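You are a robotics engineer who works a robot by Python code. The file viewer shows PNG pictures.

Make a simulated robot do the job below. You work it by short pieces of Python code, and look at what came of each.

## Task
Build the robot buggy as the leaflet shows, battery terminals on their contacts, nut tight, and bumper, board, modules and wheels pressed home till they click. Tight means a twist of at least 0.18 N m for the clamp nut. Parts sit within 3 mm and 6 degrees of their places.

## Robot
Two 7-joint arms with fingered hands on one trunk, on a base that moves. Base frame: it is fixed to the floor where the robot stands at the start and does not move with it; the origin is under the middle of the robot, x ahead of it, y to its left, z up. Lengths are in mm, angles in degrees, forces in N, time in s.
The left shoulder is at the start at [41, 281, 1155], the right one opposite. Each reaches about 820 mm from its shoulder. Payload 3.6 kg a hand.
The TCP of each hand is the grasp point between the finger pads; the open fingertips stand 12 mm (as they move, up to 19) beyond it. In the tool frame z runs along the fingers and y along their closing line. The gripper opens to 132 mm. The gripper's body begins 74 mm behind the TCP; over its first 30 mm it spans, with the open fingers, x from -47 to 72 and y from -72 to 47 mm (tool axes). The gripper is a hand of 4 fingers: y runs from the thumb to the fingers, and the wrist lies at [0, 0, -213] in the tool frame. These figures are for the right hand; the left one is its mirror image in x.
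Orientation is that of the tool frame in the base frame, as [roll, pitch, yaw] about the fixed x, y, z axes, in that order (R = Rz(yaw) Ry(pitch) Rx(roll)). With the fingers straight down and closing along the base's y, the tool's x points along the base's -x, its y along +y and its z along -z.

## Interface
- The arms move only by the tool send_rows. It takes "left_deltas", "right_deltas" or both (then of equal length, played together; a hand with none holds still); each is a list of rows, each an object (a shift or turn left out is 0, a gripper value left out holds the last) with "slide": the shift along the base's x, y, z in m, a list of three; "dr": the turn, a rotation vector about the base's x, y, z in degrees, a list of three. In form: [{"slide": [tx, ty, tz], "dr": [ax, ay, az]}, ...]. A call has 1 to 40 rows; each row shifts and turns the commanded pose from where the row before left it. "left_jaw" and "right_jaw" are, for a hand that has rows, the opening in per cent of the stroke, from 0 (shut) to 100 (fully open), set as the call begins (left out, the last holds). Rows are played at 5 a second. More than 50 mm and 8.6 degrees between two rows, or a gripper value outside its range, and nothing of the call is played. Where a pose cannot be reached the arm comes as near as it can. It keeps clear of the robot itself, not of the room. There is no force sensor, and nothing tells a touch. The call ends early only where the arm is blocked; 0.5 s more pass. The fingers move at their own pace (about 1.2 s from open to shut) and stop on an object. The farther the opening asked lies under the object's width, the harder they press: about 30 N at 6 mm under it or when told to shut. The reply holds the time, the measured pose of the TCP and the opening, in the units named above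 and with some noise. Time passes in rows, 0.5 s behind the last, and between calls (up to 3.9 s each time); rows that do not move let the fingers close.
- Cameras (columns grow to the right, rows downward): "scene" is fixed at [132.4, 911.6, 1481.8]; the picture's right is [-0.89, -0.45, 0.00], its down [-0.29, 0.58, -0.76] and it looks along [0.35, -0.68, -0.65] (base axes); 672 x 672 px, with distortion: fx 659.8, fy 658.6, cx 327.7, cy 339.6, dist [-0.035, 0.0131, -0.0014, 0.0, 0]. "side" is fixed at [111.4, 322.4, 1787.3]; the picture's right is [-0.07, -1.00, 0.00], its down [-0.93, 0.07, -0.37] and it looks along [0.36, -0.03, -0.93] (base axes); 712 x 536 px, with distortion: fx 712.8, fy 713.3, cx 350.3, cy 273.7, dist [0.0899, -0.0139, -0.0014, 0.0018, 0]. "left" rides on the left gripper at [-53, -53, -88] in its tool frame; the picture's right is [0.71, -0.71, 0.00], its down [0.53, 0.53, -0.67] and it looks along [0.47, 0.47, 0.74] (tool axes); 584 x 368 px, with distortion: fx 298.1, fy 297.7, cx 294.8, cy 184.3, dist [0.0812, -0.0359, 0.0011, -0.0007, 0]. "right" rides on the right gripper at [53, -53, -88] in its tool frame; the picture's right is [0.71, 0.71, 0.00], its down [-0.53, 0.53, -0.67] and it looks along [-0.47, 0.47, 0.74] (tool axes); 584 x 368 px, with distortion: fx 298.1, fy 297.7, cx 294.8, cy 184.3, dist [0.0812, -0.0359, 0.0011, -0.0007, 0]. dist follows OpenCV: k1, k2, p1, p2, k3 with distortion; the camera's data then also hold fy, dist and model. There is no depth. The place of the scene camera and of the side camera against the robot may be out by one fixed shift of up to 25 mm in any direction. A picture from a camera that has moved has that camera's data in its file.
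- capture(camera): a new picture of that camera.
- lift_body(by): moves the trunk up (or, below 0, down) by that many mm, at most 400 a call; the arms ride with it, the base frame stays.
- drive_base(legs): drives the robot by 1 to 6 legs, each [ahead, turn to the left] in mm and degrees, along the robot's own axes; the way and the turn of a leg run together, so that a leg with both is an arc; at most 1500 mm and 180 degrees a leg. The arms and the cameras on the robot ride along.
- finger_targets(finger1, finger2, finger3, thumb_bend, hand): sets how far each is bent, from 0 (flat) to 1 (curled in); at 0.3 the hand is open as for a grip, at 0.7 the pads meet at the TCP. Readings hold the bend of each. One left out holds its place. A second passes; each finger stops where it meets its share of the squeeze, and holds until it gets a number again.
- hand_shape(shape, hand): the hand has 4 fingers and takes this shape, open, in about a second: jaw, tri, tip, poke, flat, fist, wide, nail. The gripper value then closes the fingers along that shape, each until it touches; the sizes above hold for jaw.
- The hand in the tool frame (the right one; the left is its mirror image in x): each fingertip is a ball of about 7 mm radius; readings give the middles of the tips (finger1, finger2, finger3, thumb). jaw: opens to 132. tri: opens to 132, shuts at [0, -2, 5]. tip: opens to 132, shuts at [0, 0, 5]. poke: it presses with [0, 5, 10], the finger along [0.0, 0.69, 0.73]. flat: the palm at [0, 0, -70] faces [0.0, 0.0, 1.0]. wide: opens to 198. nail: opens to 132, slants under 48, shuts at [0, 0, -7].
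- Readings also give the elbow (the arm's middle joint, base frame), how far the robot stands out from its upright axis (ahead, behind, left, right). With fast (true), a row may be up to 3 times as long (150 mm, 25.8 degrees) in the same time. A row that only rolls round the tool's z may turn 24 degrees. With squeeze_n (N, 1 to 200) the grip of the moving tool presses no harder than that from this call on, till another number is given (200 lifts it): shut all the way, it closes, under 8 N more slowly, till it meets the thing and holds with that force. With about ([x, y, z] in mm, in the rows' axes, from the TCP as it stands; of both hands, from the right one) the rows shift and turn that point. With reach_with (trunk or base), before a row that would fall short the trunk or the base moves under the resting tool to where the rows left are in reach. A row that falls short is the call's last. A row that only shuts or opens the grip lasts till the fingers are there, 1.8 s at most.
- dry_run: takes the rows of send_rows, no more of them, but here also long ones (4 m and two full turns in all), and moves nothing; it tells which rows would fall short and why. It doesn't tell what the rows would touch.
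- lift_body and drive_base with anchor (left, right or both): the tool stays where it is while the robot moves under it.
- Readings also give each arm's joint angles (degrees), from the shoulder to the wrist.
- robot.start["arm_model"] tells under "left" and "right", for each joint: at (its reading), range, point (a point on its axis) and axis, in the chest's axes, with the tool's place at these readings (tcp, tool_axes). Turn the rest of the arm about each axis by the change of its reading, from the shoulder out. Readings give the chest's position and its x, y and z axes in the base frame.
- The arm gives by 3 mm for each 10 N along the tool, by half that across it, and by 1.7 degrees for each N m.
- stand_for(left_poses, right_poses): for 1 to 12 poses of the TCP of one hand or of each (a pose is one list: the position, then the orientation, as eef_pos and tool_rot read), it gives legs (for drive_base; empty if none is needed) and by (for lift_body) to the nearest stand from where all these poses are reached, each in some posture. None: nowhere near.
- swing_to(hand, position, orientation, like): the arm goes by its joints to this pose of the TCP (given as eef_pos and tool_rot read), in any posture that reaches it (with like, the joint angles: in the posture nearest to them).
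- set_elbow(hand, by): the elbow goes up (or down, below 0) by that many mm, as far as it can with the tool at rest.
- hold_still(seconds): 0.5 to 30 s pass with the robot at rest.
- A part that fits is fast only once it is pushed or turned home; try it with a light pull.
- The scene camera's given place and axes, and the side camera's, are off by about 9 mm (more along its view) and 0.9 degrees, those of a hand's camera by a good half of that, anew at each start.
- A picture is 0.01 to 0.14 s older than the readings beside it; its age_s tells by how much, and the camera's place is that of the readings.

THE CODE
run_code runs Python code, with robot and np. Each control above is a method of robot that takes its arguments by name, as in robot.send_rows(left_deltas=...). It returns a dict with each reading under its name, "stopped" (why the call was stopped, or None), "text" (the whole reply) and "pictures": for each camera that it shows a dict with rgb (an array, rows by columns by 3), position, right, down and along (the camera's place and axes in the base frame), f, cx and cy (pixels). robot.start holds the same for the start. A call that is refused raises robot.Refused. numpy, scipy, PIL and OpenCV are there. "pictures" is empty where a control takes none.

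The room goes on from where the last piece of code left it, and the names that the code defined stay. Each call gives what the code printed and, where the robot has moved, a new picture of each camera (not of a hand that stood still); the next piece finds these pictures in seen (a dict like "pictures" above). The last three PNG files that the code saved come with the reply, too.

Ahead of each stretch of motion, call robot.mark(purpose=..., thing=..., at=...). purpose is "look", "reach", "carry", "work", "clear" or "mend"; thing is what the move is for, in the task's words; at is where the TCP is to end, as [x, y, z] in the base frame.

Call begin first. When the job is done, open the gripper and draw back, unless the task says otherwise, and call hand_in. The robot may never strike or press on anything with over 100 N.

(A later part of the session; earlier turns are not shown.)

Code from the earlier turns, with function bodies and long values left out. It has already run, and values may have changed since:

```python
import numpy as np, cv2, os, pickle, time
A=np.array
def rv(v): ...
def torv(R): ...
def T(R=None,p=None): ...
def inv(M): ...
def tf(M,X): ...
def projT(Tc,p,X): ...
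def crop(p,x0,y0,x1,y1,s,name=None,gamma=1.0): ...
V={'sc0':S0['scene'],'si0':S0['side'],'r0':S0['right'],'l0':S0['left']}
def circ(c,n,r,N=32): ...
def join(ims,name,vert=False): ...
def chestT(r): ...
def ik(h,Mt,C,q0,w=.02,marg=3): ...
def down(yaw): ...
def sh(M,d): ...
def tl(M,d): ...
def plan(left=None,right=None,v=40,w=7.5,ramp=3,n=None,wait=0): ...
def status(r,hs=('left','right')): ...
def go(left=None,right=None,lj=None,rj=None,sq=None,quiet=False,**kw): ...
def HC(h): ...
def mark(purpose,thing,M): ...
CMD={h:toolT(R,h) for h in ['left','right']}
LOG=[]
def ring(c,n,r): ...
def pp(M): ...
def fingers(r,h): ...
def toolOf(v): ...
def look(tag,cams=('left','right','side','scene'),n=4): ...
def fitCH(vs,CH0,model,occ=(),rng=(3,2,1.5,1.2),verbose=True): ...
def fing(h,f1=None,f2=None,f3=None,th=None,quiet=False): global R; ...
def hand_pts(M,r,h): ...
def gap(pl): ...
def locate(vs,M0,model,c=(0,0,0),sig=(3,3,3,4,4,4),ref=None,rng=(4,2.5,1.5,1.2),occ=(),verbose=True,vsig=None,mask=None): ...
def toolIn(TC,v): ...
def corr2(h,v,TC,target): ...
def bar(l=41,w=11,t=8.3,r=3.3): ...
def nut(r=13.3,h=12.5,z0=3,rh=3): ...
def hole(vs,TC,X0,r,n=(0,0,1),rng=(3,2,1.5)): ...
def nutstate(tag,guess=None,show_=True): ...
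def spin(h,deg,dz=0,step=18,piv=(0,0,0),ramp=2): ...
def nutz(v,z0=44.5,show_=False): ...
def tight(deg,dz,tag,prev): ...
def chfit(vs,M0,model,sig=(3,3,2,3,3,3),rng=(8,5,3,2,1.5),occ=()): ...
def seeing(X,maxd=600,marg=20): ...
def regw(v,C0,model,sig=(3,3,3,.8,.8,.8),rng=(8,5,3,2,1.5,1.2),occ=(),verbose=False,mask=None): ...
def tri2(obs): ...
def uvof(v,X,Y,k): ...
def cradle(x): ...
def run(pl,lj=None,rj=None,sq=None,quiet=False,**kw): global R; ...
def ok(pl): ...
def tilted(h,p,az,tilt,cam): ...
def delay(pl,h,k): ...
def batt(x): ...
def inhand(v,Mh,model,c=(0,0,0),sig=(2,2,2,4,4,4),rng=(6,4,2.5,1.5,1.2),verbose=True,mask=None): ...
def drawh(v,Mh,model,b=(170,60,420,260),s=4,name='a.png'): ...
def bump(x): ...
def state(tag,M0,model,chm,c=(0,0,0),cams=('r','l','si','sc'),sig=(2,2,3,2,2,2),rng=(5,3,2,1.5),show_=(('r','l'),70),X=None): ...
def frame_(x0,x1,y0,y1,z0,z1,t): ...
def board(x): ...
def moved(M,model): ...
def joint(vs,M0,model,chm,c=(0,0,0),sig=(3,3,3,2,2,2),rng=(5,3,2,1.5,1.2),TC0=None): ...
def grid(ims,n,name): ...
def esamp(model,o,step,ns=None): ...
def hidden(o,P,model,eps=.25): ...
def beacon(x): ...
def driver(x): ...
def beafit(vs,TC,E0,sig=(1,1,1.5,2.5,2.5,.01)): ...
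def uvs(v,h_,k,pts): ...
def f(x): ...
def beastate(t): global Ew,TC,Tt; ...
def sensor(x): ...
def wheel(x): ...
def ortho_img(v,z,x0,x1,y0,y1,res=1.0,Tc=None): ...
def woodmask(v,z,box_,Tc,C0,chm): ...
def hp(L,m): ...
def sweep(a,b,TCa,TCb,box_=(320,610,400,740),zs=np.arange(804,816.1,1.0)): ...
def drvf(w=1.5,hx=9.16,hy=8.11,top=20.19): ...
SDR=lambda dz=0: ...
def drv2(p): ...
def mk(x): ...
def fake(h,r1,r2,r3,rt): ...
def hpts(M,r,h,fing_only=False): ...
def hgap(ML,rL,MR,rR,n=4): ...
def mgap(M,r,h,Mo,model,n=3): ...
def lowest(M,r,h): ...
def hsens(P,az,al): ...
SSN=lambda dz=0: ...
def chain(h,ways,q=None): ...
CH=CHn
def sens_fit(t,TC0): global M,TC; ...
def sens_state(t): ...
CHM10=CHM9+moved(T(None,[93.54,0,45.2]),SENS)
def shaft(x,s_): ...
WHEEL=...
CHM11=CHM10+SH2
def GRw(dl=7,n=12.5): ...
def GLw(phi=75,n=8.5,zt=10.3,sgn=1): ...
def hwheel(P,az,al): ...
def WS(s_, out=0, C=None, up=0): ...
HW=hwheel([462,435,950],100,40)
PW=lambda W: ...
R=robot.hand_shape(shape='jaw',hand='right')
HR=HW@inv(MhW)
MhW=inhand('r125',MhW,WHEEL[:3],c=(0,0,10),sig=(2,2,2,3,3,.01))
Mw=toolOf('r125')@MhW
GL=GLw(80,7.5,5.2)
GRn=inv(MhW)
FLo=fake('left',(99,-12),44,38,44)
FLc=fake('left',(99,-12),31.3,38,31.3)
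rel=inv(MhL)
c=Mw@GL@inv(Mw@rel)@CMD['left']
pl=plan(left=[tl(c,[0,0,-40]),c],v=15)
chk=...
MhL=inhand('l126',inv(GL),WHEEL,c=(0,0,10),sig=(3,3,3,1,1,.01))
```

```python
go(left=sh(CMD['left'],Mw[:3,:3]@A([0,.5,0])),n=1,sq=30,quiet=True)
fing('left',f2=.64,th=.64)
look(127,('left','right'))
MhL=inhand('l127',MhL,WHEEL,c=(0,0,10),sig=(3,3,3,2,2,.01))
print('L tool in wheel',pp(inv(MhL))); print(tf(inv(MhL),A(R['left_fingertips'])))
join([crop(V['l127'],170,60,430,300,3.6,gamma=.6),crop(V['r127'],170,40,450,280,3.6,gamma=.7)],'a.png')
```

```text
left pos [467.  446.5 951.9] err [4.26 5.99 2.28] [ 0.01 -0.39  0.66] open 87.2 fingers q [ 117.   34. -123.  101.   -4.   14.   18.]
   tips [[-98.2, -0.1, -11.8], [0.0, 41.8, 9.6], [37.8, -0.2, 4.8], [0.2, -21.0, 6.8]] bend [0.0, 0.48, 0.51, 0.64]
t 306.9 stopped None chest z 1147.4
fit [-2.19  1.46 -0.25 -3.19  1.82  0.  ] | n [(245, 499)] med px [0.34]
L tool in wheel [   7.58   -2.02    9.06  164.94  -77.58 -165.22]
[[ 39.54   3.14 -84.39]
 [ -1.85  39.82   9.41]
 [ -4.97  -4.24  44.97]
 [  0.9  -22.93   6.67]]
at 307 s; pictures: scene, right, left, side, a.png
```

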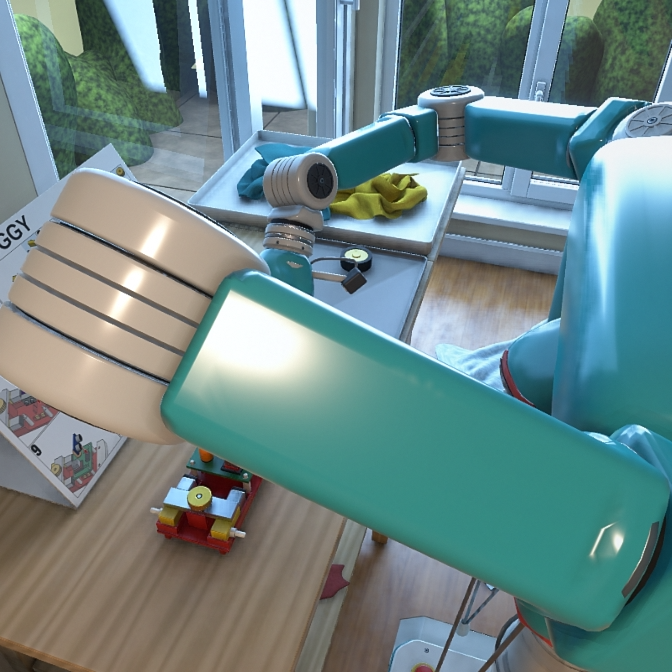

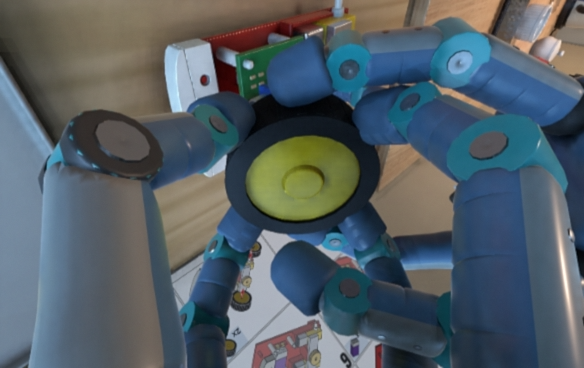

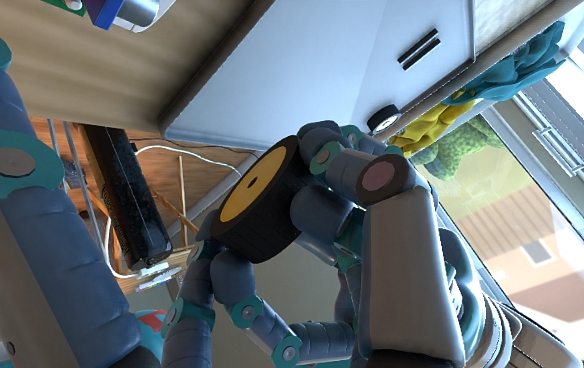

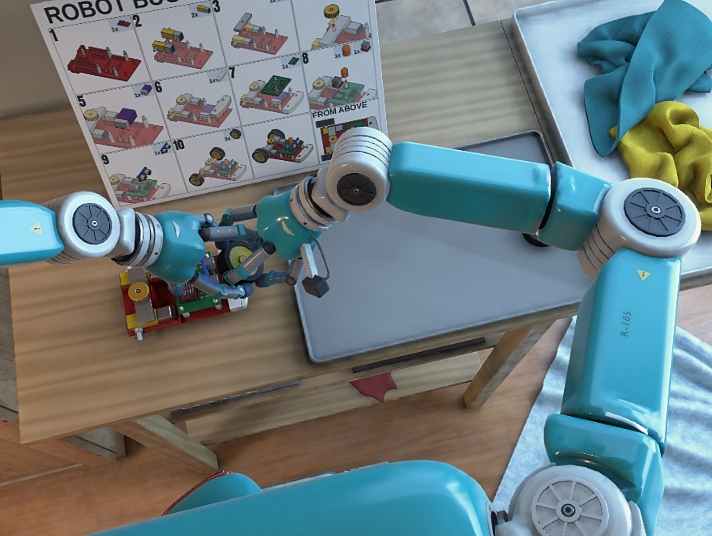

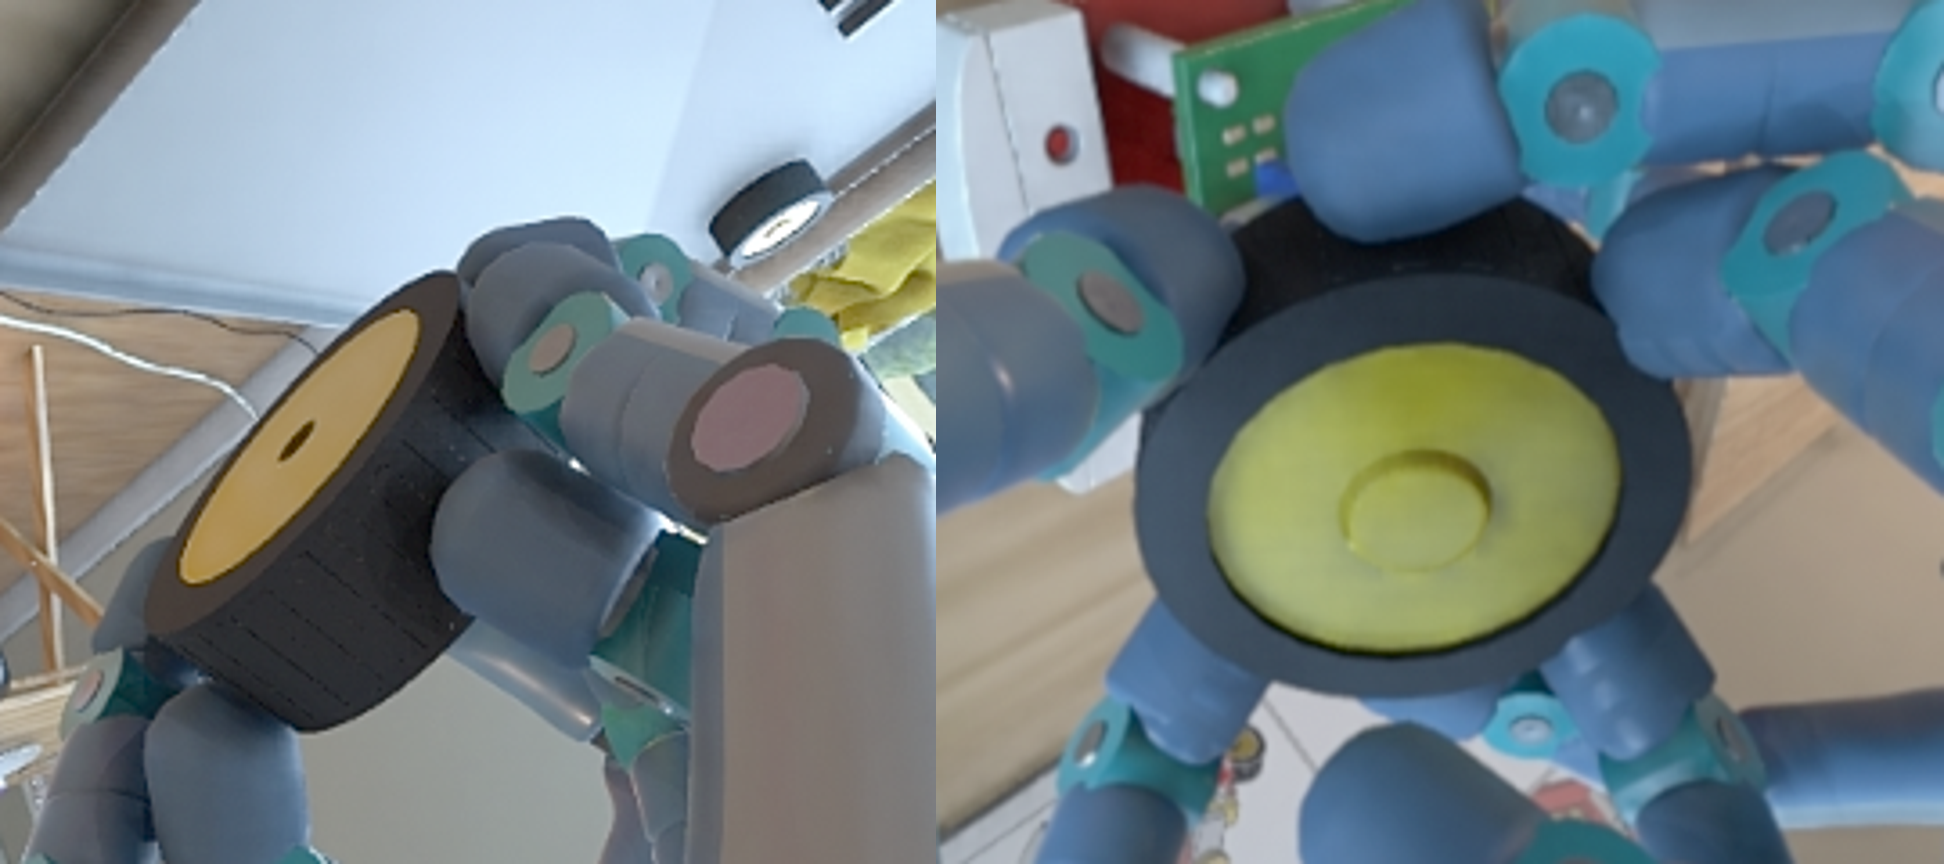

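```python
g0=inv(GL).copy(); g0[:3,3]+=[0,9,0]
MhL=inhand('l127',g0,WHEEL+[ring([0,0,0],[0,0,1],3.2)],c=(0,0,10),sig=(3,3,3,3,3,.01))
print('L tool in wheel',inv(MhL)[:3,3],torv(inv(MhL)[:3,:3]@GL[:3,:3].T)); print(tf(inv(MhL),A(R['left_fingertips'])))
Mh7=inhand('r127',MhW,WHEEL[:3],c=(0,0,10),sig=(2,2,2,3,3,.01))
status(R)
drawh('l127',MhL,WHEEL,b=(160,100,400,330),s=4.2,name='a.png')
for l in LOG:
    if 48<l['r']['clock']<54: print(l['r']['clock'],l['r']['right_bend'],l['r']['right_fingertips'])
for v in V:
    if 'R' in V[v] and 48<V[v]['R']['clock']<54: print(v,V[v]['R']['clock'],V[v]['R']['right_bend'])
```

```text
fit [-1.22  1.39 -0.36  0.21  0.5  -0.  ] | n [(499, 544)] med px [0.19]
L tool in wheel [  6.35 -10.4    8.86] [-0.21 -0.5   0.  ]
[[ 35.85 -10.85 -85.55]
 [ -3.09  31.4    6.95]
 [ -5.26 -10.46  45.15]
 [ -0.37 -31.4    7.89]]
fit [-0.    0.63  0.17 -0.2   0.26  0.  ] | n [(433, 498)] med px [0.29]
left pos [467.  446.5 951.9] err [4.26 5.99 2.28] [ 0.01 -0.39  0.66] open 87.2 fingers q [ 117.   34. -123.  101.   -4.   14.   18.]
   tips [[-98.2, -0.1, -11.8], [0.0, 41.8, 9.6], [37.8, -0.2, 4.8], [0.2, -21.0, 6.8]] bend [0.0, 0.48, 0.51, 0.64]
right pos [461.1 432.1 954.5] err [-2.08  2.13 -1.5 ] [-0.33  0.21  0.61] open 52.6 jaw q [ 66.  50. -62. 106. 103. -52.  12.]
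   tips [[31.9, 0.6, 5.6], [-0.5, 29.5, 4.4], [-31.1, 0.8, 4.4], [0.5, -32.2, 5.2]] bend [0.55, 0.56, 0.56, 0.54]
t 306.9 stopped None chest z 1147.4
49.0 [0.06, 0.59, 0.06, 0.58] [[93.9, -0.1, -8.0], [0.6, 26.3, 5.2], [-94.9, 0.7, -8.0], [0.4, -25.2, 4.8]]
52.0 [0.0, 0.56, 0.0, 0.73] [[100.7, 0.2, -14.4], [0.2, 24.9, 11.2], [-100.7, 0.0, -14.1], [-0.1, -0.6, 2.6]]
53.5 [0.05, 0.57, 0.06, 0.58] [[96.1, -0.3, -10.3], [0.8, 27.9, 4.8], [-94.8, 0.0, -8.3], [-0.8, -25.0, 4.6]]
l15 49.0 [0.06, 0.59, 0.06, 0.58]
r15 49.0 [0.06, 0.59, 0.06, 0.58]
si15 49.0 [0.06, 0.59, 0.06, 0.58]
sc15 49.0 [0.06, 0.59, 0.06, 0.58]
r16 50.3 [0.0, 0.56, 0.0, 0.7]
r17 52.0 [0.0, 0.56, 0.0, 0.73]
sc17 52.0 [0.0, 0.56, 0.0, 0.73]
si17 52.0 [0.0, 0.56, 0.0, 0.73]
r18 53.5 [0.05, 0.57, 0.06, 0.58]
sc18 53.5 [0.05, 0.57, 0.06, 0.58]
si18 53.5 [0.05, 0.57, 0.06, 0.58]
at 307 s; pictures: a.png
```

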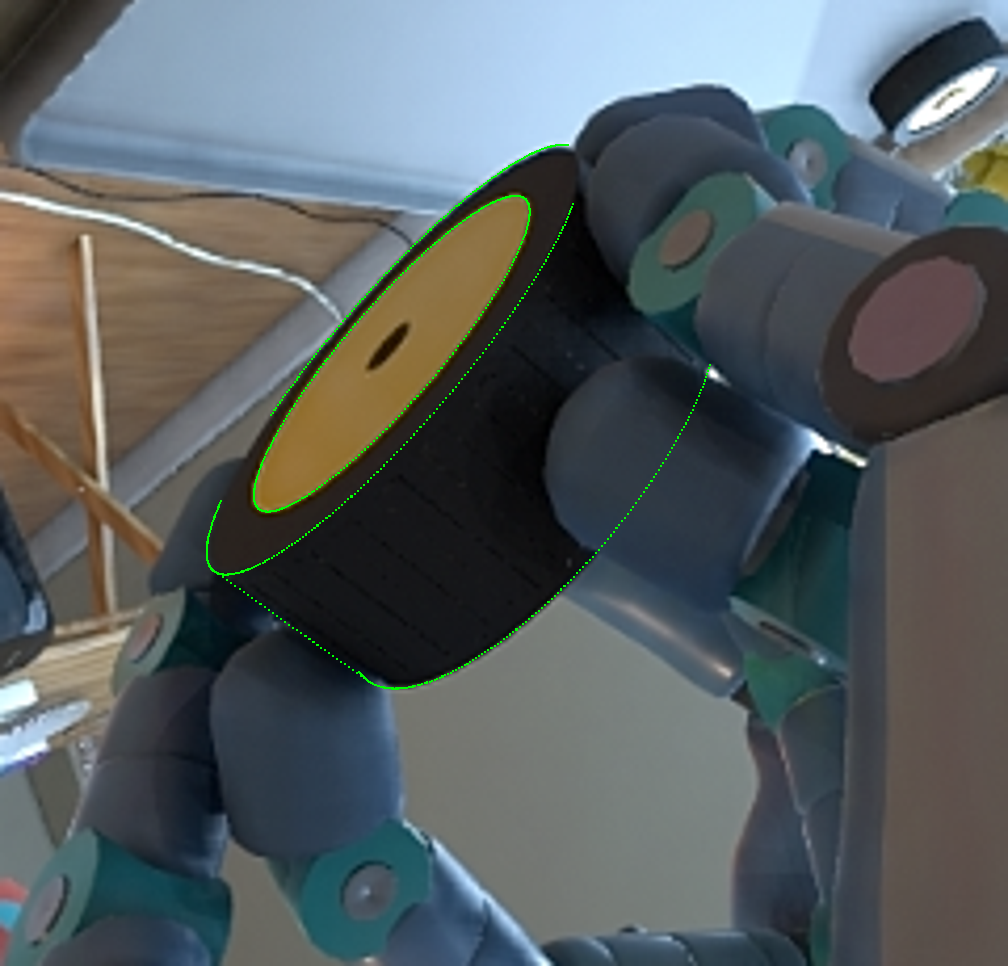

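```python
GLn=inv(MhL); GRn=inv(Mh7)
for op in(31,36,37,39):
    fr=fake('right',op,op,op,op); print(op,[hgap(GLn,R,tl(GRn,[0,0,-d]),fr,2) for d in(0,10,20,35,50)])
fr=fake('right',37,37,37,37)
for dv in([0,0,0],[-6,-2,0],[-10,-4,0]):
    print(dv,[hgap(GLn,R,sh(tl(GRn,[0,0,-d]),A(dv)*max(0,d-15)/20),fr,1) for d in(10,20,25,35,45,60,80)])
```

```text
31 [[('Lf2-Rf1', -1.7), ('Lf3-Rf2', -0.7)], [('Lf3-Rf2', 1.4), ('Lf2-Rf1', 3.1)], [('Lf3-Rf2', 0.3), ('Lf3-Rf3', 10.3)], [('Lf3-Rf2', -2.7), ('Lf3-Rf3', 7.1)], [('Lf3-Rf2', -3.9), ('Lf3-Rf1', 12.1)]]
36 [[('Lf2-Rf1', -4.9), ('Lf3-Rf2', 0.2)], [('Lf2-Rf1', 0.7), ('Lf3-Rf2', 2.6)], [('Lf3-Rf2', 2.3), ('Lf2-Rf1', 9.1)], [('Lf3-Rf2', 0.3), ('Lf3-Rf3', 12.0)], [('Lf3-Rf2', -1.8), ('Lf3-Rf1', 15.0)]]
37 [[('Lf2-Rf1', -5.5), ('Lf3-Rf2', 0.3)], [('Lf2-Rf1', 0.4), ('Lf3-Rf2', 2.9)], [('Lf3-Rf2', 2.7), ('Lf2-Rf1', 8.8)], [('Lf3-Rf2', 0.8), ('Lf3-Rf3', 13.0)], [('Lf3-Rf2', -1.2), ('Lf3-Rf1', 15.7)]]
39 [[('Lf2-Rf1', -6.5), ('Lth-Rf2', 0.1)], [('Lf2-Rf1', -0.5), ('Lf3-Rf2', 3.4)], [('Lf3-Rf2', 3.6), ('Lf2-Rf1', 8.1)], [('Lf3-Rf2', 1.9), ('Lf3-Rf3', 15.0)], [('Lf3-Rf2', 0.0), ('Lf3-Rf1', 17.0)]]
[0, 0, 0] [[('Lf2-Rf1', 0.4)], [('Lf3-Rf2', 2.7)], [('Lf3-Rf2', 1.9)], [('Lf3-Rf2', 0.8)], [('Lf3-Rf2', -1.1)], [('Lf3-Rf2', 2.3)], [('Lf3-Rf2', 17.4)]]
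[-6, -2, 0] [[('Lf2-Rf1', 0.4)], [('Lf3-Rf2', 3.1)], [('Lf3-Rf2', 2.9)], [('Lf3-Rf2', 2.8)], [('Lf3-Rf2', 3.9)], [('Lf3-Rf2', 11.4)], [('Lf3-Rf2', 28.1)]]
[-10, -4, 0] [[('Lf2-Rf1', 0.4)], [('Lf3-Rf2', 3.6)], [('Lf3-Rf2', 4.1)], [('Lf3-Rf2', 4.5)], [('Lf3-Rf2', 7.3)], [('Lf3-Rf1', 19.1)], [('Lf3-Rf1', 35.2)]]
at 307 s; pictures: none, as the robot has not moved
```

```python
Rw=Mw[:3,:3]
cr=sh(CMD['right'],Rw@A([-1,9,0]))
mark('clear','wheel',cr)
go(right=cr,n=2); status(R,('left',))
look(128,('left',))
Mh8=inhand('l128',MhL,WHEEL,c=(0,0,10),sig=(3,3,3,3,3,.01)); print(inv(Mh8)[:3,3]); print(tf(inv(Mh8),A(R['left_fingertips'])))
```

```text
right pos [454.7 429.5 954.7] err [ 0.25  1.85 -0.65] [-0.06 -0.24  0.45] open 52.5 jaw q [ 66.  50. -62. 108. 102. -52.  13.]
   tips [[31.9, 0.6, 5.6], [-0.5, 29.5, 4.4], [-31.1, 0.8, 4.4], [0.4, -32.3, 4.0]] bend [0.55, 0.56, 0.56, 0.54]
t 307.8 stopped None chest z 1147.4
left pos [465.2 444.2 950.6] err [2.46 3.69 0.98] [-0.06 -0.02  0.24] open 86.1 fingers q [ 116.   34. -122.  101.   -4.   14.   18.]
   tips [[-98.2, -0.1, -11.8], [0.1, 45.7, 8.1], [37.8, -0.2, 4.8], [0.5, -17.4, 4.7]] bend [0.0, 0.46, 0.51, 0.64]
t 307.8 stopped None chest z 1147.4
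fit [ 0.55  4.6   0.32 -0.37 -0.2  -0.  ] | n [(481, 511)] med px [0.2]
[  5.8  -14.99   8.42]
[[ 34.96 -14.83 -86.09]
 [ -2.19  30.72   7.19]
 [ -5.69 -15.28  44.75]
 [  1.08 -32.38   8.02]]
at 308 s; pictures: scene, right, side
```

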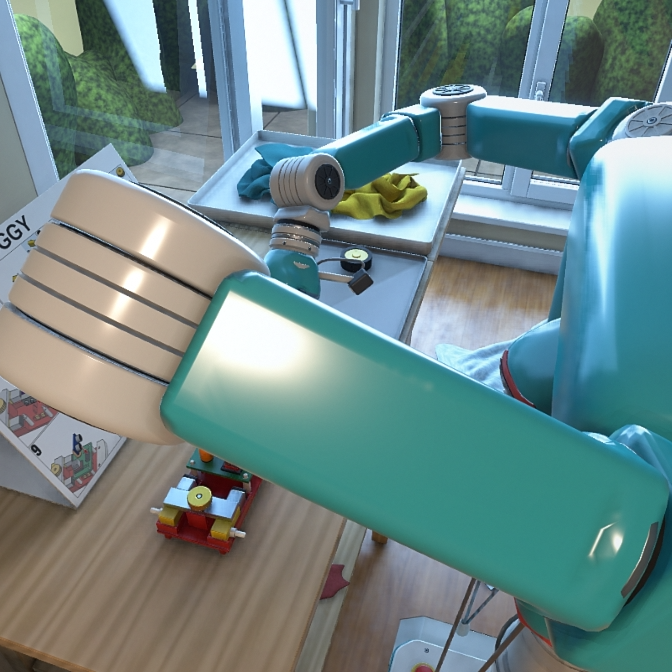

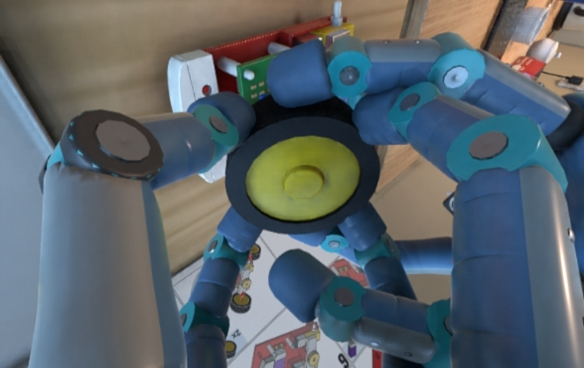

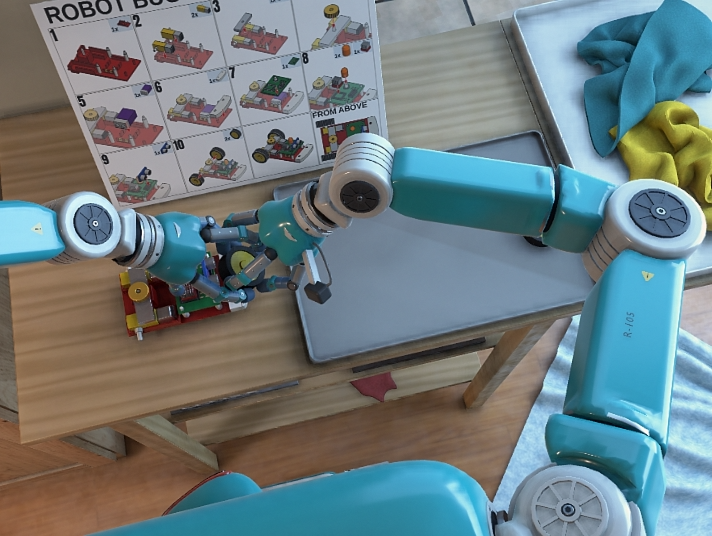

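```python
mark('mend','wheel',sh(cr,Rw@A([1,-9,0])))
fing('left',f2=.68,th=.555)
go(right=sh(cr,Rw@A([1,-9,0])),n=2); status(R,('left',))
look(129,('left','right'))
Mh9=inhand('l129',inv(GL),WHEEL,c=(0,0,10),sig=(3,4,3,3,3,.01),rng=(10,6,4,2.5,1.5,1.2)); print(inv(Mh9)[:3,3],torv(inv(Mh9)[:3,:3]@GL[:3,:3].T)); print(tf(inv(Mh9),A(R['left_fingertips'])))
drawh('l129',Mh9,WHEEL,b=(160,80,410,320),s=4,name='a.png')
```

```text
left pos [459.1 441.  950.7] err [-3.64  0.49  1.08] [ 0.1   0.25 -0.16] open 89.2 fingers q [ 117.   34. -122.  102.   -4.   14.   18.]
   tips [[-98.2, -0.1, -11.8], [0.3, 35.1, 6.7], [37.8, -0.2, 4.8], [-0.3, -31.7, 4.7]] bend [0.0, 0.52, 0.51, 0.55]
t 309.1 stopped None chest z 1147.4
right pos [465.2 431.5 956.3] err [2.02 1.53 0.3 ] [-0.18 -0.07 -0.14] open 52.2 jaw q [ 66.  50. -62. 106. 103. -52.  12.]
   tips [[31.9, 0.6, 5.6], [-0.2, 31.2, 4.9], [-31.8, -0.4, 4.9], [0.4, -32.3, 4.0]] bend [0.55, 0.56, 0.56, 0.54]
t 310.0 stopped None chest z 1147.4
left pos [462.7 442.2 949.3] err [-0.04  1.69 -0.32] [ 0.15 -0.05  0.3 ] open 89.5 fingers q [ 117.   34. -123.  102.   -4.   14.   19.]
   tips [[-98.2, -0.1, -11.8], [-0.3, 31.7, 6.1], [37.8, -0.2, 4.8], [-0.3, -31.7, 4.7]] bend [0.0, 0.54, 0.51, 0.55]
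t 310.0 stopped None chest z 1147.4
fit [ 1.54  0.26  1.23 -0.03  0.61 -0.  ] | n [(480, 532)] med px [0.21]
[ 3.61 -0.26  7.21] [ 0.03 -0.61  0.  ]
[[ 33.29  -0.31 -87.14]
 [ -2.33  31.44   5.81]
 [ -8.07  -0.48  43.48]
 [ -0.95 -31.96   6.03]]
at 310 s; pictures: scene, right, left, side, a.png
```

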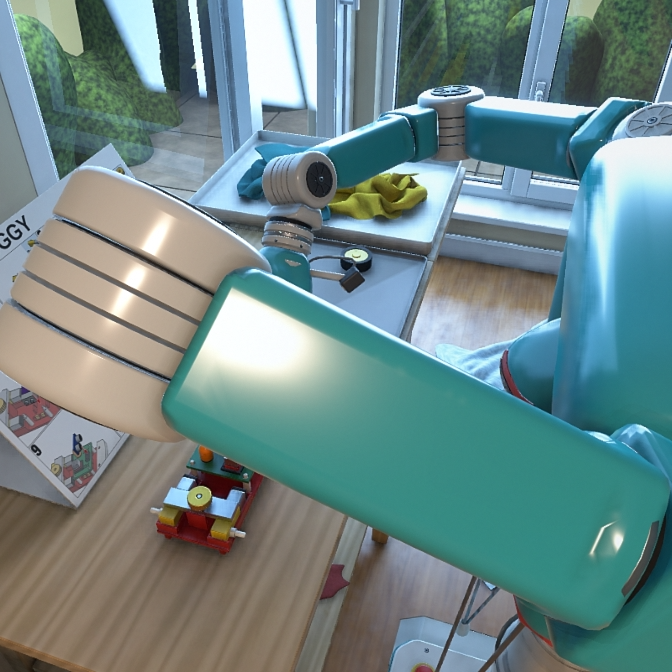

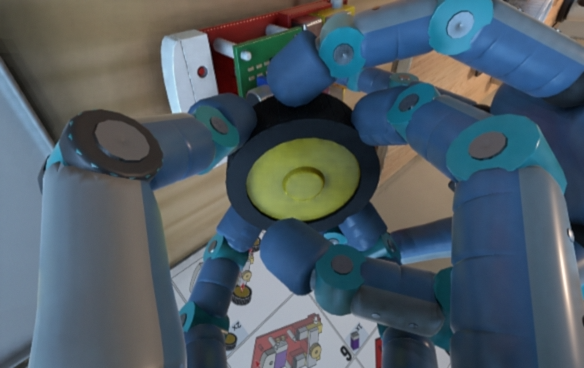

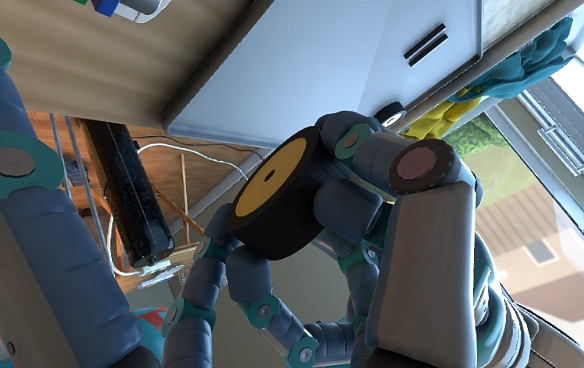

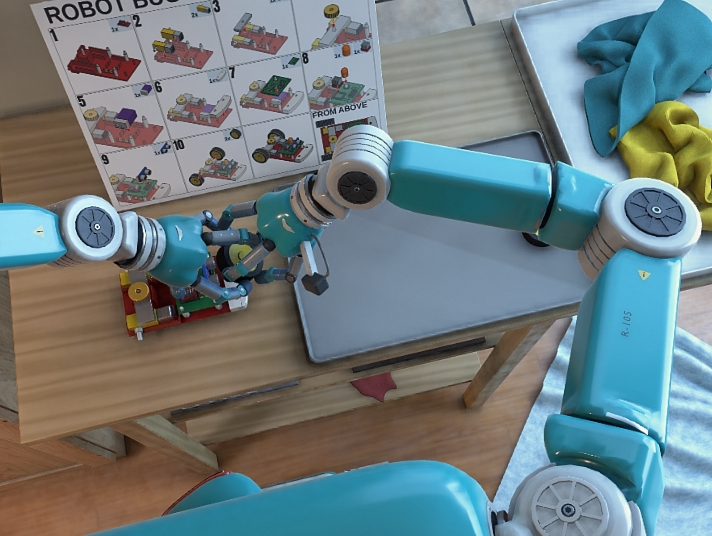

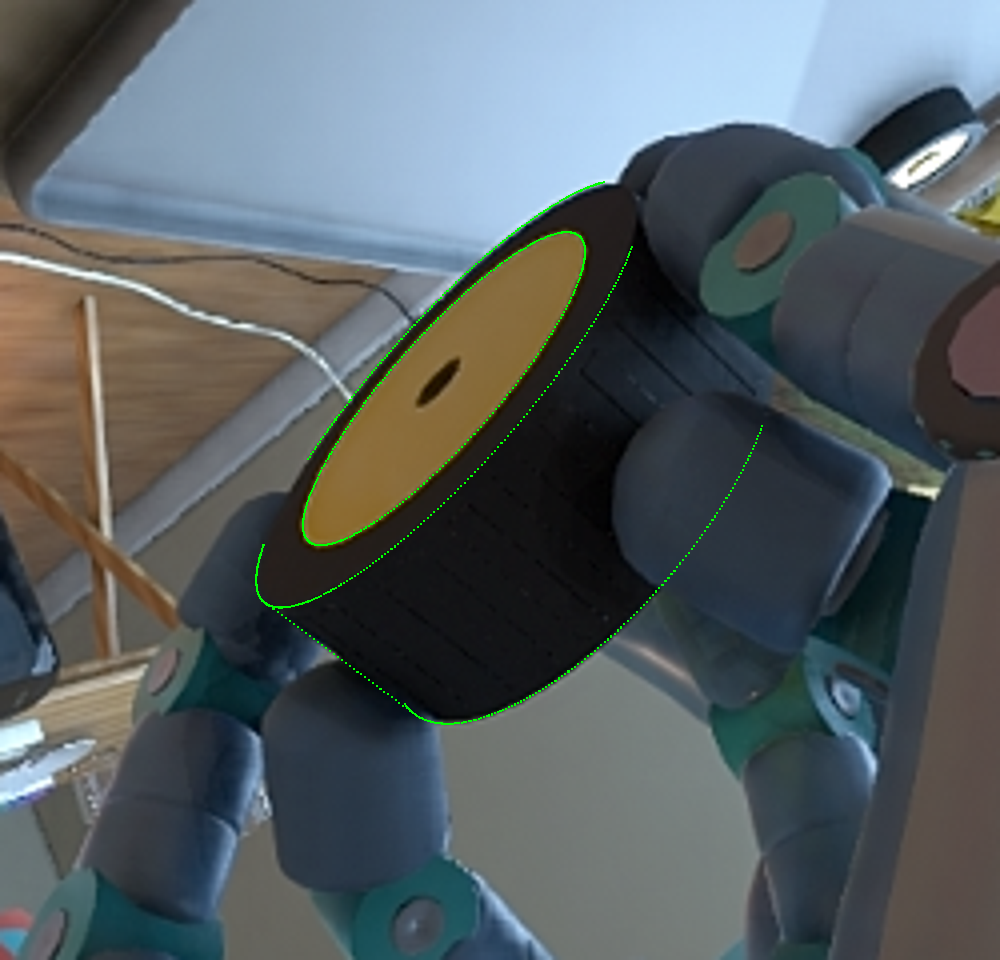

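```python
GLn=inv(Mh9); cr=CMD['right']
rb=sh(tl(cr,[0,0,-55]),Rw@A([-12,0,0]))
S=[cr]*3+plan(right=[tl(cr,[0,0,-18]),rb],v=13)['right']
fr=fake('right',36.5,36.5,36.5,36.5)
print([hgap(GLn,R,GRn@inv(cr)@m,fr,1) for m in S[3:]])
mark('clear','wheel',rb)
run({'right':S},rj=59); status(R,('left',))
look(130,('left','right'))
MhL=inhand('l130',Mh9,WHEEL,c=(0,0,10),sig=(3,3,3,6,6,.01),rng=(8,6,4,2.5,1.5,1.2)); print(inv(MhL)[:3,3],torv(inv(MhL)[:3,:3]@GL[:3,:3].T)); print(tf(inv(MhL),A(R['left_fingertips'])))
drawh('l130',MhL,WHEEL,b=(160,80,410,320),s=4,name='a.png')
```

```text
[[('Lth-Rf2', -2.0)], [('Lth-Rf2', -1.2)], [('Lth-Rf2', 1.9)], [('Lth-Rf2', 9.0)], [('Lf3-Rf1', 7.9)], [('Lf3-Rf1', 7.1)], [('Lf3-Rf1', 7.1)], [('Lf3-Rf1', 8.7)], [('Lf3-Rf1', 9.7)]]
right pos [475.3 382.4 985.3] err [ 2.91  0.02 -1.51] [-0.3  -0.13  0.01] open 58.1 jaw q [ 65.  57. -58. 107. 110. -56.   7.]
   tips [[35.9, -0.2, 6.7], [-0.2, 36.0, 4.8], [-36.1, 0.5, 5.1], [0.1, -35.6, 4.0]] bend [0.52, 0.52, 0.53, 0.52]
t 313.0 stopped None chest z 1150.6
left pos [462.6 442.6 949.4] err [-0.14  2.09 -0.22] [0.14 0.02 0.14] open 88.9 fingers q [ 116.   34. -123.  102.   -4.   14.   18.]
   tips [[-98.2, -0.1, -11.8], [-0.1, 34.7, 5.7], [37.8, -0.2, 4.8], [-0.3, -29.8, 4.2]] bend [0.0, 0.53, 0.51, 0.55]
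t 313.0 stopped None chest z 1150.6
fit [ 1.1   2.5   0.02 -0.45 -0.49 -0.  ] | n [(524, 537)] med px [0.21]
[ 2.49 -2.74  7.14] [ 0.48 -0.12 -0.  ]
[[ 31.36  -2.05 -87.45]
 [ -3.1   31.97   6.34]
 [ -8.88  -3.25  43.51]
 [ -1.59 -32.53   5.86]]
at 313 s; pictures: scene, right, side, a.png
```

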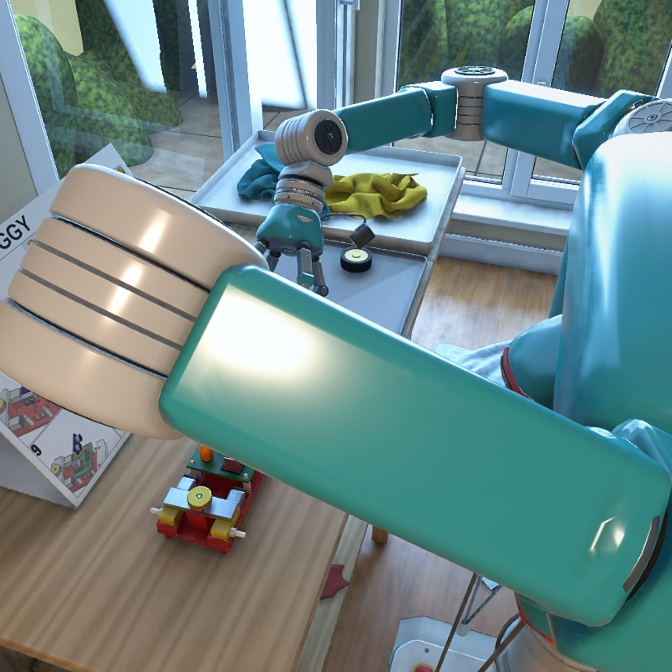

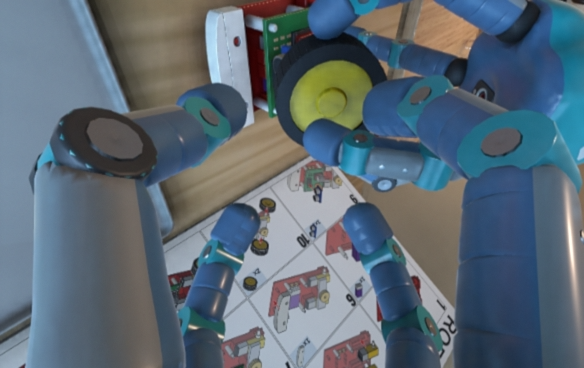

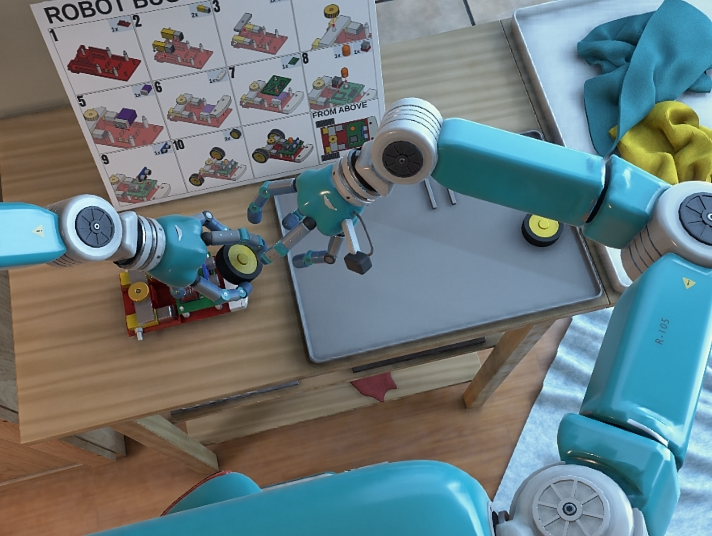

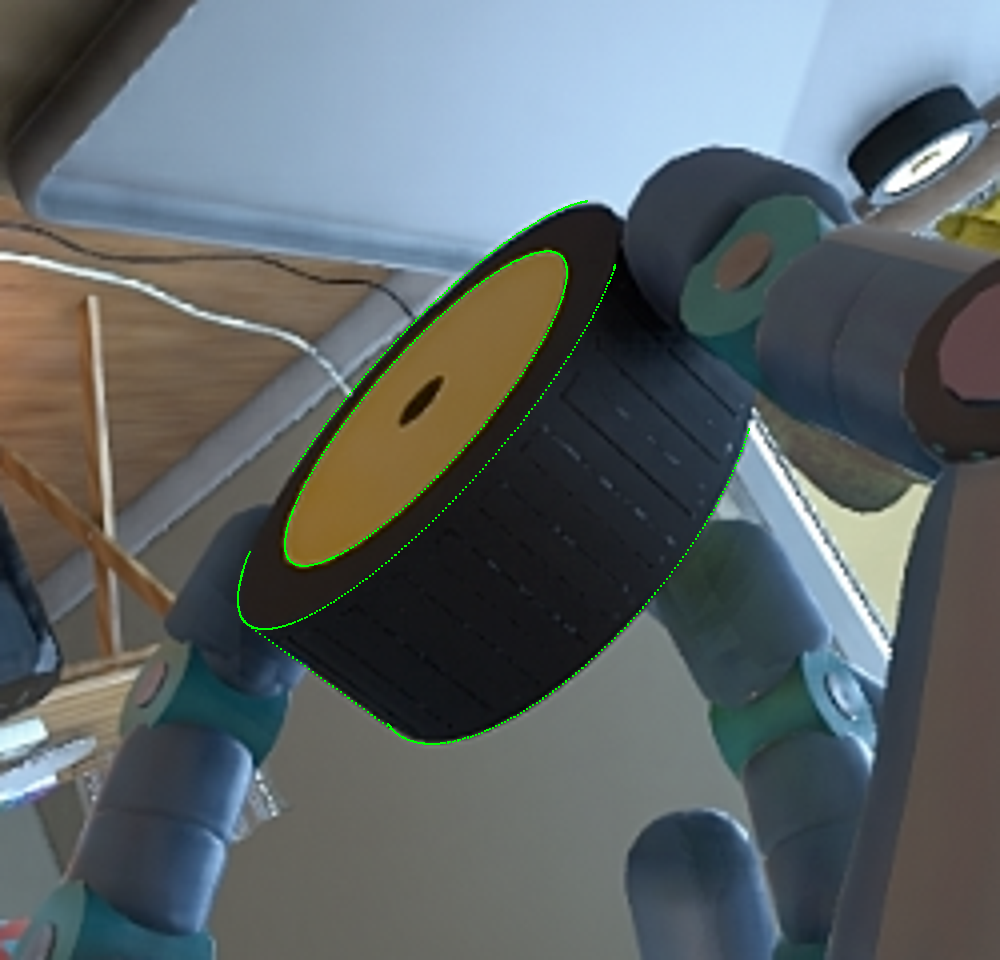

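```python
FS=fake('right',9,9,9,9)
def presspose(s_,az,tilt,yaw,gap_=0,xy=(124,36)):
    Rm=rv(np.cross([0,0,1],[np.cos(np.radians(az)),np.sin(np.radians(az)),0])*tilt)@down(yaw)
    tips=A(FS['right_fingertips'])@Rm.T; zmin=tips[:,2].min(); low=tips[tips[:,2]<zmin+1.0].mean(0)
    P=tf(CH,[xy[0],s_*xy[1],12.38+7+gap_])-A([low[0],low[1],zmin]); return T(Rm,P)
def vis(M,h,X):
    Tc=M@HC(h); p=V['r130' if h=='right' else 'l130']; uv=projT(Tc,p,X)[0]
    hid=hidden(tf(inv(CH),Tc[:3,3]),tf(inv(CH),A([X])),CHM10)[0] or hidden(tf(inv(M),Tc[:3,3]),tf(inv(M),A([X])),fingers(FS,'right'))[0]
    return uv.round(0),bool(hid)
for yaw in(-35,-10,10):
  for az,ti in((-80,22),(-100,25),(-125,25)):
    Mp=presspose(1,az,ti,yaw)
    print(yaw,az,ti,[x for x in mgap(Mp,FS,'right',CH,[m for m in CHM11 if m[0]=='sph' or (m[0] in('box','cyl') and m[2][2]>14)],1)],vis(Mp,'right',tf(CH,[-14.6,-58,15])),ik('right',Mp,chestT(R),A(R['right_joint angles']))[0].round(0))
```

```text
-35 -80 22 [(-7.8, 'f11', [109.0, 16.0, 51.0])] (array([ 682., -165.]), False) [ 75.  29. -76.  78.  91. -62.  13.]
-35 -100 25 [(-7.5, 'f11', [109.0, 19.0, 49.0])] (array([ 760., -231.]), False) [ 73.  31. -75.  86.  79. -57.  21.]
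-35 -125 25 [(-9.0, 'f11', [105.0, 11.0, 49.0])] (array([ 962., -282.]), False) [ 72.  30. -75.  92.  62. -62.  33.]
-10 -80 22 [(-2.0, 'f20', [107.0, 43.0, 29.0])] (array([652.,  20.]), False) [ 75.  28. -76.  77.  91. -63. -12.]
-10 -100 25 [(-1.9, 'f12', [115.0, -2.0, 51.0])] (array([683.,  21.]), False) [ 74.  32. -77.  86.  80. -56.  -3.]
-10 -125 25 [(-7.5, 'f12', [111.0, -6.0, 44.0])] (array([750.,  61.]), False) [ 75.  31. -79.  93.  63. -60.  10.]
10 -80 22 [(-3.6, 'f20', [106.0, 36.0, 29.0])] (array([577., 130.]), False) [ 75.  28. -76.  78.  91. -63. -31.]
10 -100 25 [(-3.1, 'f20', [106.0, 35.0, 30.0])] (array([601., 138.]), False) [ 75.  32. -78.  87.  80. -55. -22.]
10 -125 25 [(-2.0, 'f22', [92.0, 29.0, 62.0])] (array([662., 183.]), False) [ 76.  32. -81.  93.  65. -58.  -9.]
at 313 s; pictures: none, as the robot has not moved
```

```python
HIGH=[m for m in CHM11 if m[0]=='sph' or (m[0] in('box','cyl') and m[2][2]>14)]
for s_ in(1,-1):
    res=[]
    for yaw in(-35,-20,-10,0,10):
        for az in(-110,-95,-80,-65,-50):
            for ti in(28,36):
                Mp=presspose(s_,az,ti,yaw,xy=(126,38)); g=mgap(Mp,FS,'right',CH,HIGH,1)[0]
                a,la=hpts(Mp,FS,'right'); tz=np.sort(tf(Mp,A(FS['right_fingertips']))[:,2])
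                res.append((g[0],yaw,az,ti,g[1],lowest(Mp,FS,'right'),(tz-tz[0]).round(1).tolist()))
    for r_ in sorted(res,reverse=True)[:9]: print(s_,r_)
```

```text
1 (5.0, -20, -50, 36, 'f20', (836.7, 'f30'), [0.0, 1.9, 7.2, 9.2])
1 (4.0, -20, -65, 36, 'f20', (836.7, 'f30'), [0.0, 0.0, 7.5, 7.5])
1 (3.5, 0, -50, 36, 'f20', (836.7, 'th0'), [0.0, 0.7, 7.5, 8.1])
1 (3.2, -20, -80, 36, 'f11', (836.7, 'th0'), [0.0, 1.9, 7.2, 9.2])
1 (3.1, -10, -50, 36, 'f20', (836.7, 'f30'), [0.0, 0.7, 7.5, 8.1])
1 (3.0, -10, -80, 36, 'f20', (836.7, 'th0'), [0.0, 3.2, 6.8, 9.9])
1 (2.9, -10, -95, 36, 'f20', (836.7, 'th0'), [0.0, 4.8, 5.7, 10.5])
1 (2.6, -10, -65, 36, 'f20', (836.7, 'th0'), [0.0, 1.3, 7.4, 8.7])
1 (2.4, -20, -50, 28, 'f11', (836.7, 'f30'), [0.0, 1.5, 5.8, 7.3])
-1 (2.1, -10, -95, 36, 'f21', (836.7, 'th0'), [0.0, 4.8, 5.7, 10.5])
-1 (2.0, -10, -110, 36, 'f20', (836.7, 'th0'), [0.0, 4.3, 6.1, 10.4])
-1 (1.6, 0, -80, 36, 'f20', (836.7, 'th0'), [0.0, 4.3, 6.1, 10.4])
-1 (1.6, 0, -95, 36, 'f20', (836.7, 'th0'), [0.0, 4.8, 5.7, 10.5])
-1 (1.5, 10, -80, 36, 'f20', (836.7, 'th0'), [0.0, 5.3, 5.3, 10.6])
-1 (1.2, 10, -65, 36, 'f20', (836.7, 'th0'), [0.0, 3.7, 6.5, 10.2])
-1 (1.2, 10, -95, 36, 'f20', (836.7, 'th0'), [0.0, 3.7, 6.5, 10.2])
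-1 (1.0, -20, -110, 36, 'f21', (836.7, 'th0'), [0.0, 5.3, 5.3, 10.6])
-1 (0.9, 0, -110, 36, 'f20', (836.7, 'th0'), [0.0, 3.2, 6.8, 9.9])
at 313 s; pictures: none, as the robot has not moved
```

```python
BUMP=[m for m in CHM11 if m[0]=='box' and 12<m[2][2]<13 and m[1][0]>105]
for s_ in(1,-1):
    res=[]
    for yaw in(-45,-35,-25,-15):
        for az in(-100,-90,-80,-70,-60):
            for ti in(42,48):
                Mp=presspose(s_,az,ti,yaw,xy=(127,35)); g=mgap(Mp,FS,'right',CH,HIGH,1)[0]
                tp=tf(inv(CH)@Mp,A(FS['right_fingertips'])); o=np.argsort(tp[:,2])
                res.append((g[0],yaw,az,ti,g[1],lowest(Mp,FS,'right'),tp[o[:2]].round(1).tolist()))
    for r_ in sorted(res,reverse=True)[:8]: print(s_,r_)
```

```text
1 (7.9, -25, -60, 48, 'f10', (836.4, 'f32'), [[127.0, 35.0, 19.4], [129.9, 22.7, 21.0]])
1 (7.4, -25, -80, 48, 'f11', (836.4, 'th2'), [[127.0, 35.0, 19.4], [125.5, 47.5, 21.0]])
1 (7.2, -25, -70, 48, 'f20', (836.7, 'f30'), [[128.1, 28.7, 19.4], [125.9, 41.3, 19.4]])
1 (7.0, -15, -90, 48, 'f20', (833.1, 'th2'), [[127.0, 35.0, 19.4], [124.7, 46.6, 24.1]])
1 (6.6, -15, -80, 48, 'f20', (834.4, 'th2'), [[127.0, 35.0, 19.4], [124.1, 47.0, 22.6]])
1 (6.5, -15, -60, 48, 'f20', (836.7, 'f30'), [[129.2, 29.0, 19.4], [124.8, 41.0, 19.4]])
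1 (6.5, -25, -60, 42, 'f10', (836.7, 'f30'), [[127.0, 35.0, 19.4], [129.8, 22.7, 20.9]])
1 (6.2, -25, -90, 48, 'f11', (834.4, 'th2'), [[127.0, 35.0, 19.4], [126.2, 47.3, 22.6]])
-1 (7.9, -45, -100, 48, 'f20', (836.4, 'th2'), [[127.0, -35.0, 19.4], [129.9, -22.7, 21.0]])
-1 (7.4, -45, -80, 48, 'f21', (836.4, 'f32'), [[127.0, -35.0, 19.4], [125.5, -47.5, 21.0]])
-1 (7.2, -45, -90, 48, 'f10', (836.7, 'f30'), [[125.9, -41.3, 19.4], [128.1, -28.7, 19.4]])
-1 (6.4, -45, -100, 42, 'f20', (836.7, 'th0'), [[127.0, -35.0, 19.4], [129.7, -22.7, 20.9]])
-1 (6.2, -45, -70, 48, 'f21', (834.4, 'f32'), [[127.0, -35.0, 19.4], [126.2, -47.3, 22.6]])
-1 (6.1, -45, -90, 42, 'f10', (836.7, 'f30'), [[125.9, -41.3, 19.4], [128.1, -28.7, 19.4]])
-1 (6.0, -35, -80, 48, 'f21', (836.7, 'f30'), [[127.0, -41.4, 19.4], [127.0, -28.6, 19.4]])
-1 (5.8, -35, -100, 48, 'f20', (834.4, 'th2'), [[127.0, -35.0, 19.4], [128.3, -22.8, 22.6]])
at 313 s; pictures: none, as the robot has not moved
```

```python
CHn=fitCH(['r125','r129','si122','sc122','si125','sc125'],CH,CHM10); print(pp(CHn)); CH=CHn
RP=presspose(1,-62,46,-25,gap_=3,xy=(127,35))
LP=sh(WS(-1,17,up=6)@inv(MhL),[0,0,0])
cl=CMD['left']
pll=plan(left=[sh(WS(-1,25,up=62)@inv(MhL),[0,-15,0]),LP],v=30,w=7.8)['left']
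plr=plan(right=[sh(RP,[0,-22,30]),RP],v=18,w=5)['right']
S_l=pll; S_r=[CMD['right']]*4+plr; N=max(len(S_l),len(S_r)); pl={'left':S_l+[S_l[-1]]*(N-len(S_l)),'right':S_r+[S_r[-1]]*(N-len(S_r))}
print(N,len(pll),len(plr)); ok(pl)
def pgap(Mp,pts,Mo,model):
    P=tf(inv(Mo)@Mp,pts); best=1e9
    for m in model:
        if m[0]=='box': d=np.linalg.norm(np.maximum(np.maximum(m[1]-P,P-m[2]),0),axis=1)
        elif m[0]=='cyl':
            ax=m[2]-m[1]; L=np.linalg.norm(ax)
            if L<.01: continue
            ax=ax/L; t=(P-m[1])@ax; rr=np.linalg.norm(P-m[1]-np.outer(t,ax),axis=1); d=np.hypot(np.maximum(rr-m[3],0),np.maximum(np.maximum(-t,t-L),0))
        else: continue
        best=min(best,d.min())
    return round(float(best),1)
WP=np.vstack([circ([0,0,z],[0,0,1],r_,24) for z in(0,19.5) for r_ in(3,14,27.8)])
for i in range(0,N): print(i,hgap(pl['left'][i],R,pl['right'][i],fake('right',20,20,20,20),1),mgap(pl['left'][i],R,'left',CH,CHM11,1),pgap(pl['left'][i]@MhL,WP,CH,CHM11),mgap(pl['right'][i],FS,'right',CH,CHM11,1))
```

```text
fit [-0.14  0.07  0.26] | n [(882, 1419), (376, 850), (1089, 1140), (624, 714), (902, 984), (613, 708)] med px [0.52, 0.64, 0.35, 0.29, 0.34, 0.29]
[463.93 585.59 825.49   0.     0.   -79.79]
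19 19 13
DRY: ['every row is in reach']
0 [('Lf3-Rf2', 8.1)] [(14.9, 'f10', [60.0, -27.0, 70.0])] 70.4 [(130.1, 'f30', [202.0, -21.0, 153.0])]
1 [('Lf3-Rf1', 10.4)] [(14.8, 'f10', [57.0, -25.0, 70.0])] 68.3 [(130.1, 'f30', [202.0, -21.0, 153.0])]
2 [('Lf3-Rf1', 13.9)] [(15.6, 'f10', [50.0, -21.0, 70.0])] 62.9 [(130.1, 'f30', [202.0, -21.0, 153.0])]
3 [('Lf3-Rf1', 20.1)] [(20.5, 'f10', [40.0, -14.0, 72.0])] 54.5 [(130.1, 'f30', [202.0, -21.0, 153.0])]
4 [('Lf3-Rf1', 30.4)] [(28.1, 'f10', [30.0, -6.0, 74.0])] 46.3 [(130.1, 'f30', [202.0, -21.0, 153.0])]
5 [('Lf3-Rf1', 41.5)] [(27.3, 'f10', [21.0, 1.0, 76.0])] 40.3 [(126.4, 'f30', [201.0, -20.0, 150.0])]
6 [('Lf3-Rf1', 52.7)] [(29.4, 'f10', [15.0, 7.0, 79.0])] 33.7 [(117.7, 'f30', [196.0, -16.0, 142.0])]
7 [('Lth-Rf2', 55.2)] [(32.6, 'f10', [9.0, 12.0, 82.0])] 30.9 [(104.3, 'f30', [190.0, -9.0, 130.0])]
8 [('Lth-Rf1', 53.8)] [(36.2, 'f10', [5.0, 17.0, 86.0])] 30.6 [(89.8, 'f20', [173.0, -2.0, 125.0])]
9 [('Lth-Rf1', 54.3)] [(37.3, 'th0', [86.0, -40.0, 97.0])] 34.0 [(74.4, 'f20', [166.0, 5.0, 111.0])]
10 [('Lth-Rf1', 60.1)] [(38.6, 'th0', [77.0, -47.0, 93.0])] 37.6 [(59.2, 'f20', [159.0, 12.0, 97.0])]
11 [('Lth-Rf1', 67.9)] [(42.8, 'th0', [69.0, -54.0, 89.0])] 38.8 [(45.1, 'f20', [151.0, 19.0, 83.0])]
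12 [('Lth-Rf1', 76.7)] [(45.0, 'th0', [59.0, -61.0, 84.0])] 39.2 [(33.0, 'f20', [144.0, 26.0, 69.0])]
13 [('Lth-Rf1', 86.2)] [(47.6, 'th0', [50.0, -68.0, 79.0])] 36.3 [(22.2, 'f20', [135.0, 31.0, 55.0])]
14 [('Lth-Rf1', 95.1)] [(50.1, 'f20', [-25.0, -80.0, 71.0])] 35.7 [(12.9, 'f30', [135.0, 34.0, 34.0])]
15 [('Lca-Rf1', 93.2)] [(43.2, 'th0', [30.0, -77.0, 61.0])] 27.1 [(5.0, 'f30', [129.0, 35.0, 26.0])]
16 [('Lca-Rf1', 80.6)] [(21.3, 'f10', [-7.0, 20.0, 70.0])] 9.6 [(1.8, 'f30', [127.0, 35.0, 22.0])]
17 [('Lca-Rf1', 72.2)] [(9.4, 'f10', [-11.0, 23.0, 55.0])] 6.6 [(1.8, 'f30', [127.0, 35.0, 22.0])]
18 [('Lca-Rf1', 69.3)] [(6.6, 'f10', [-13.0, 21.0, 51.0])] 5.5 [(1.8, 'f30', [127.0, 35.0, 22.0])]
at 313 s; pictures: scene, side
```

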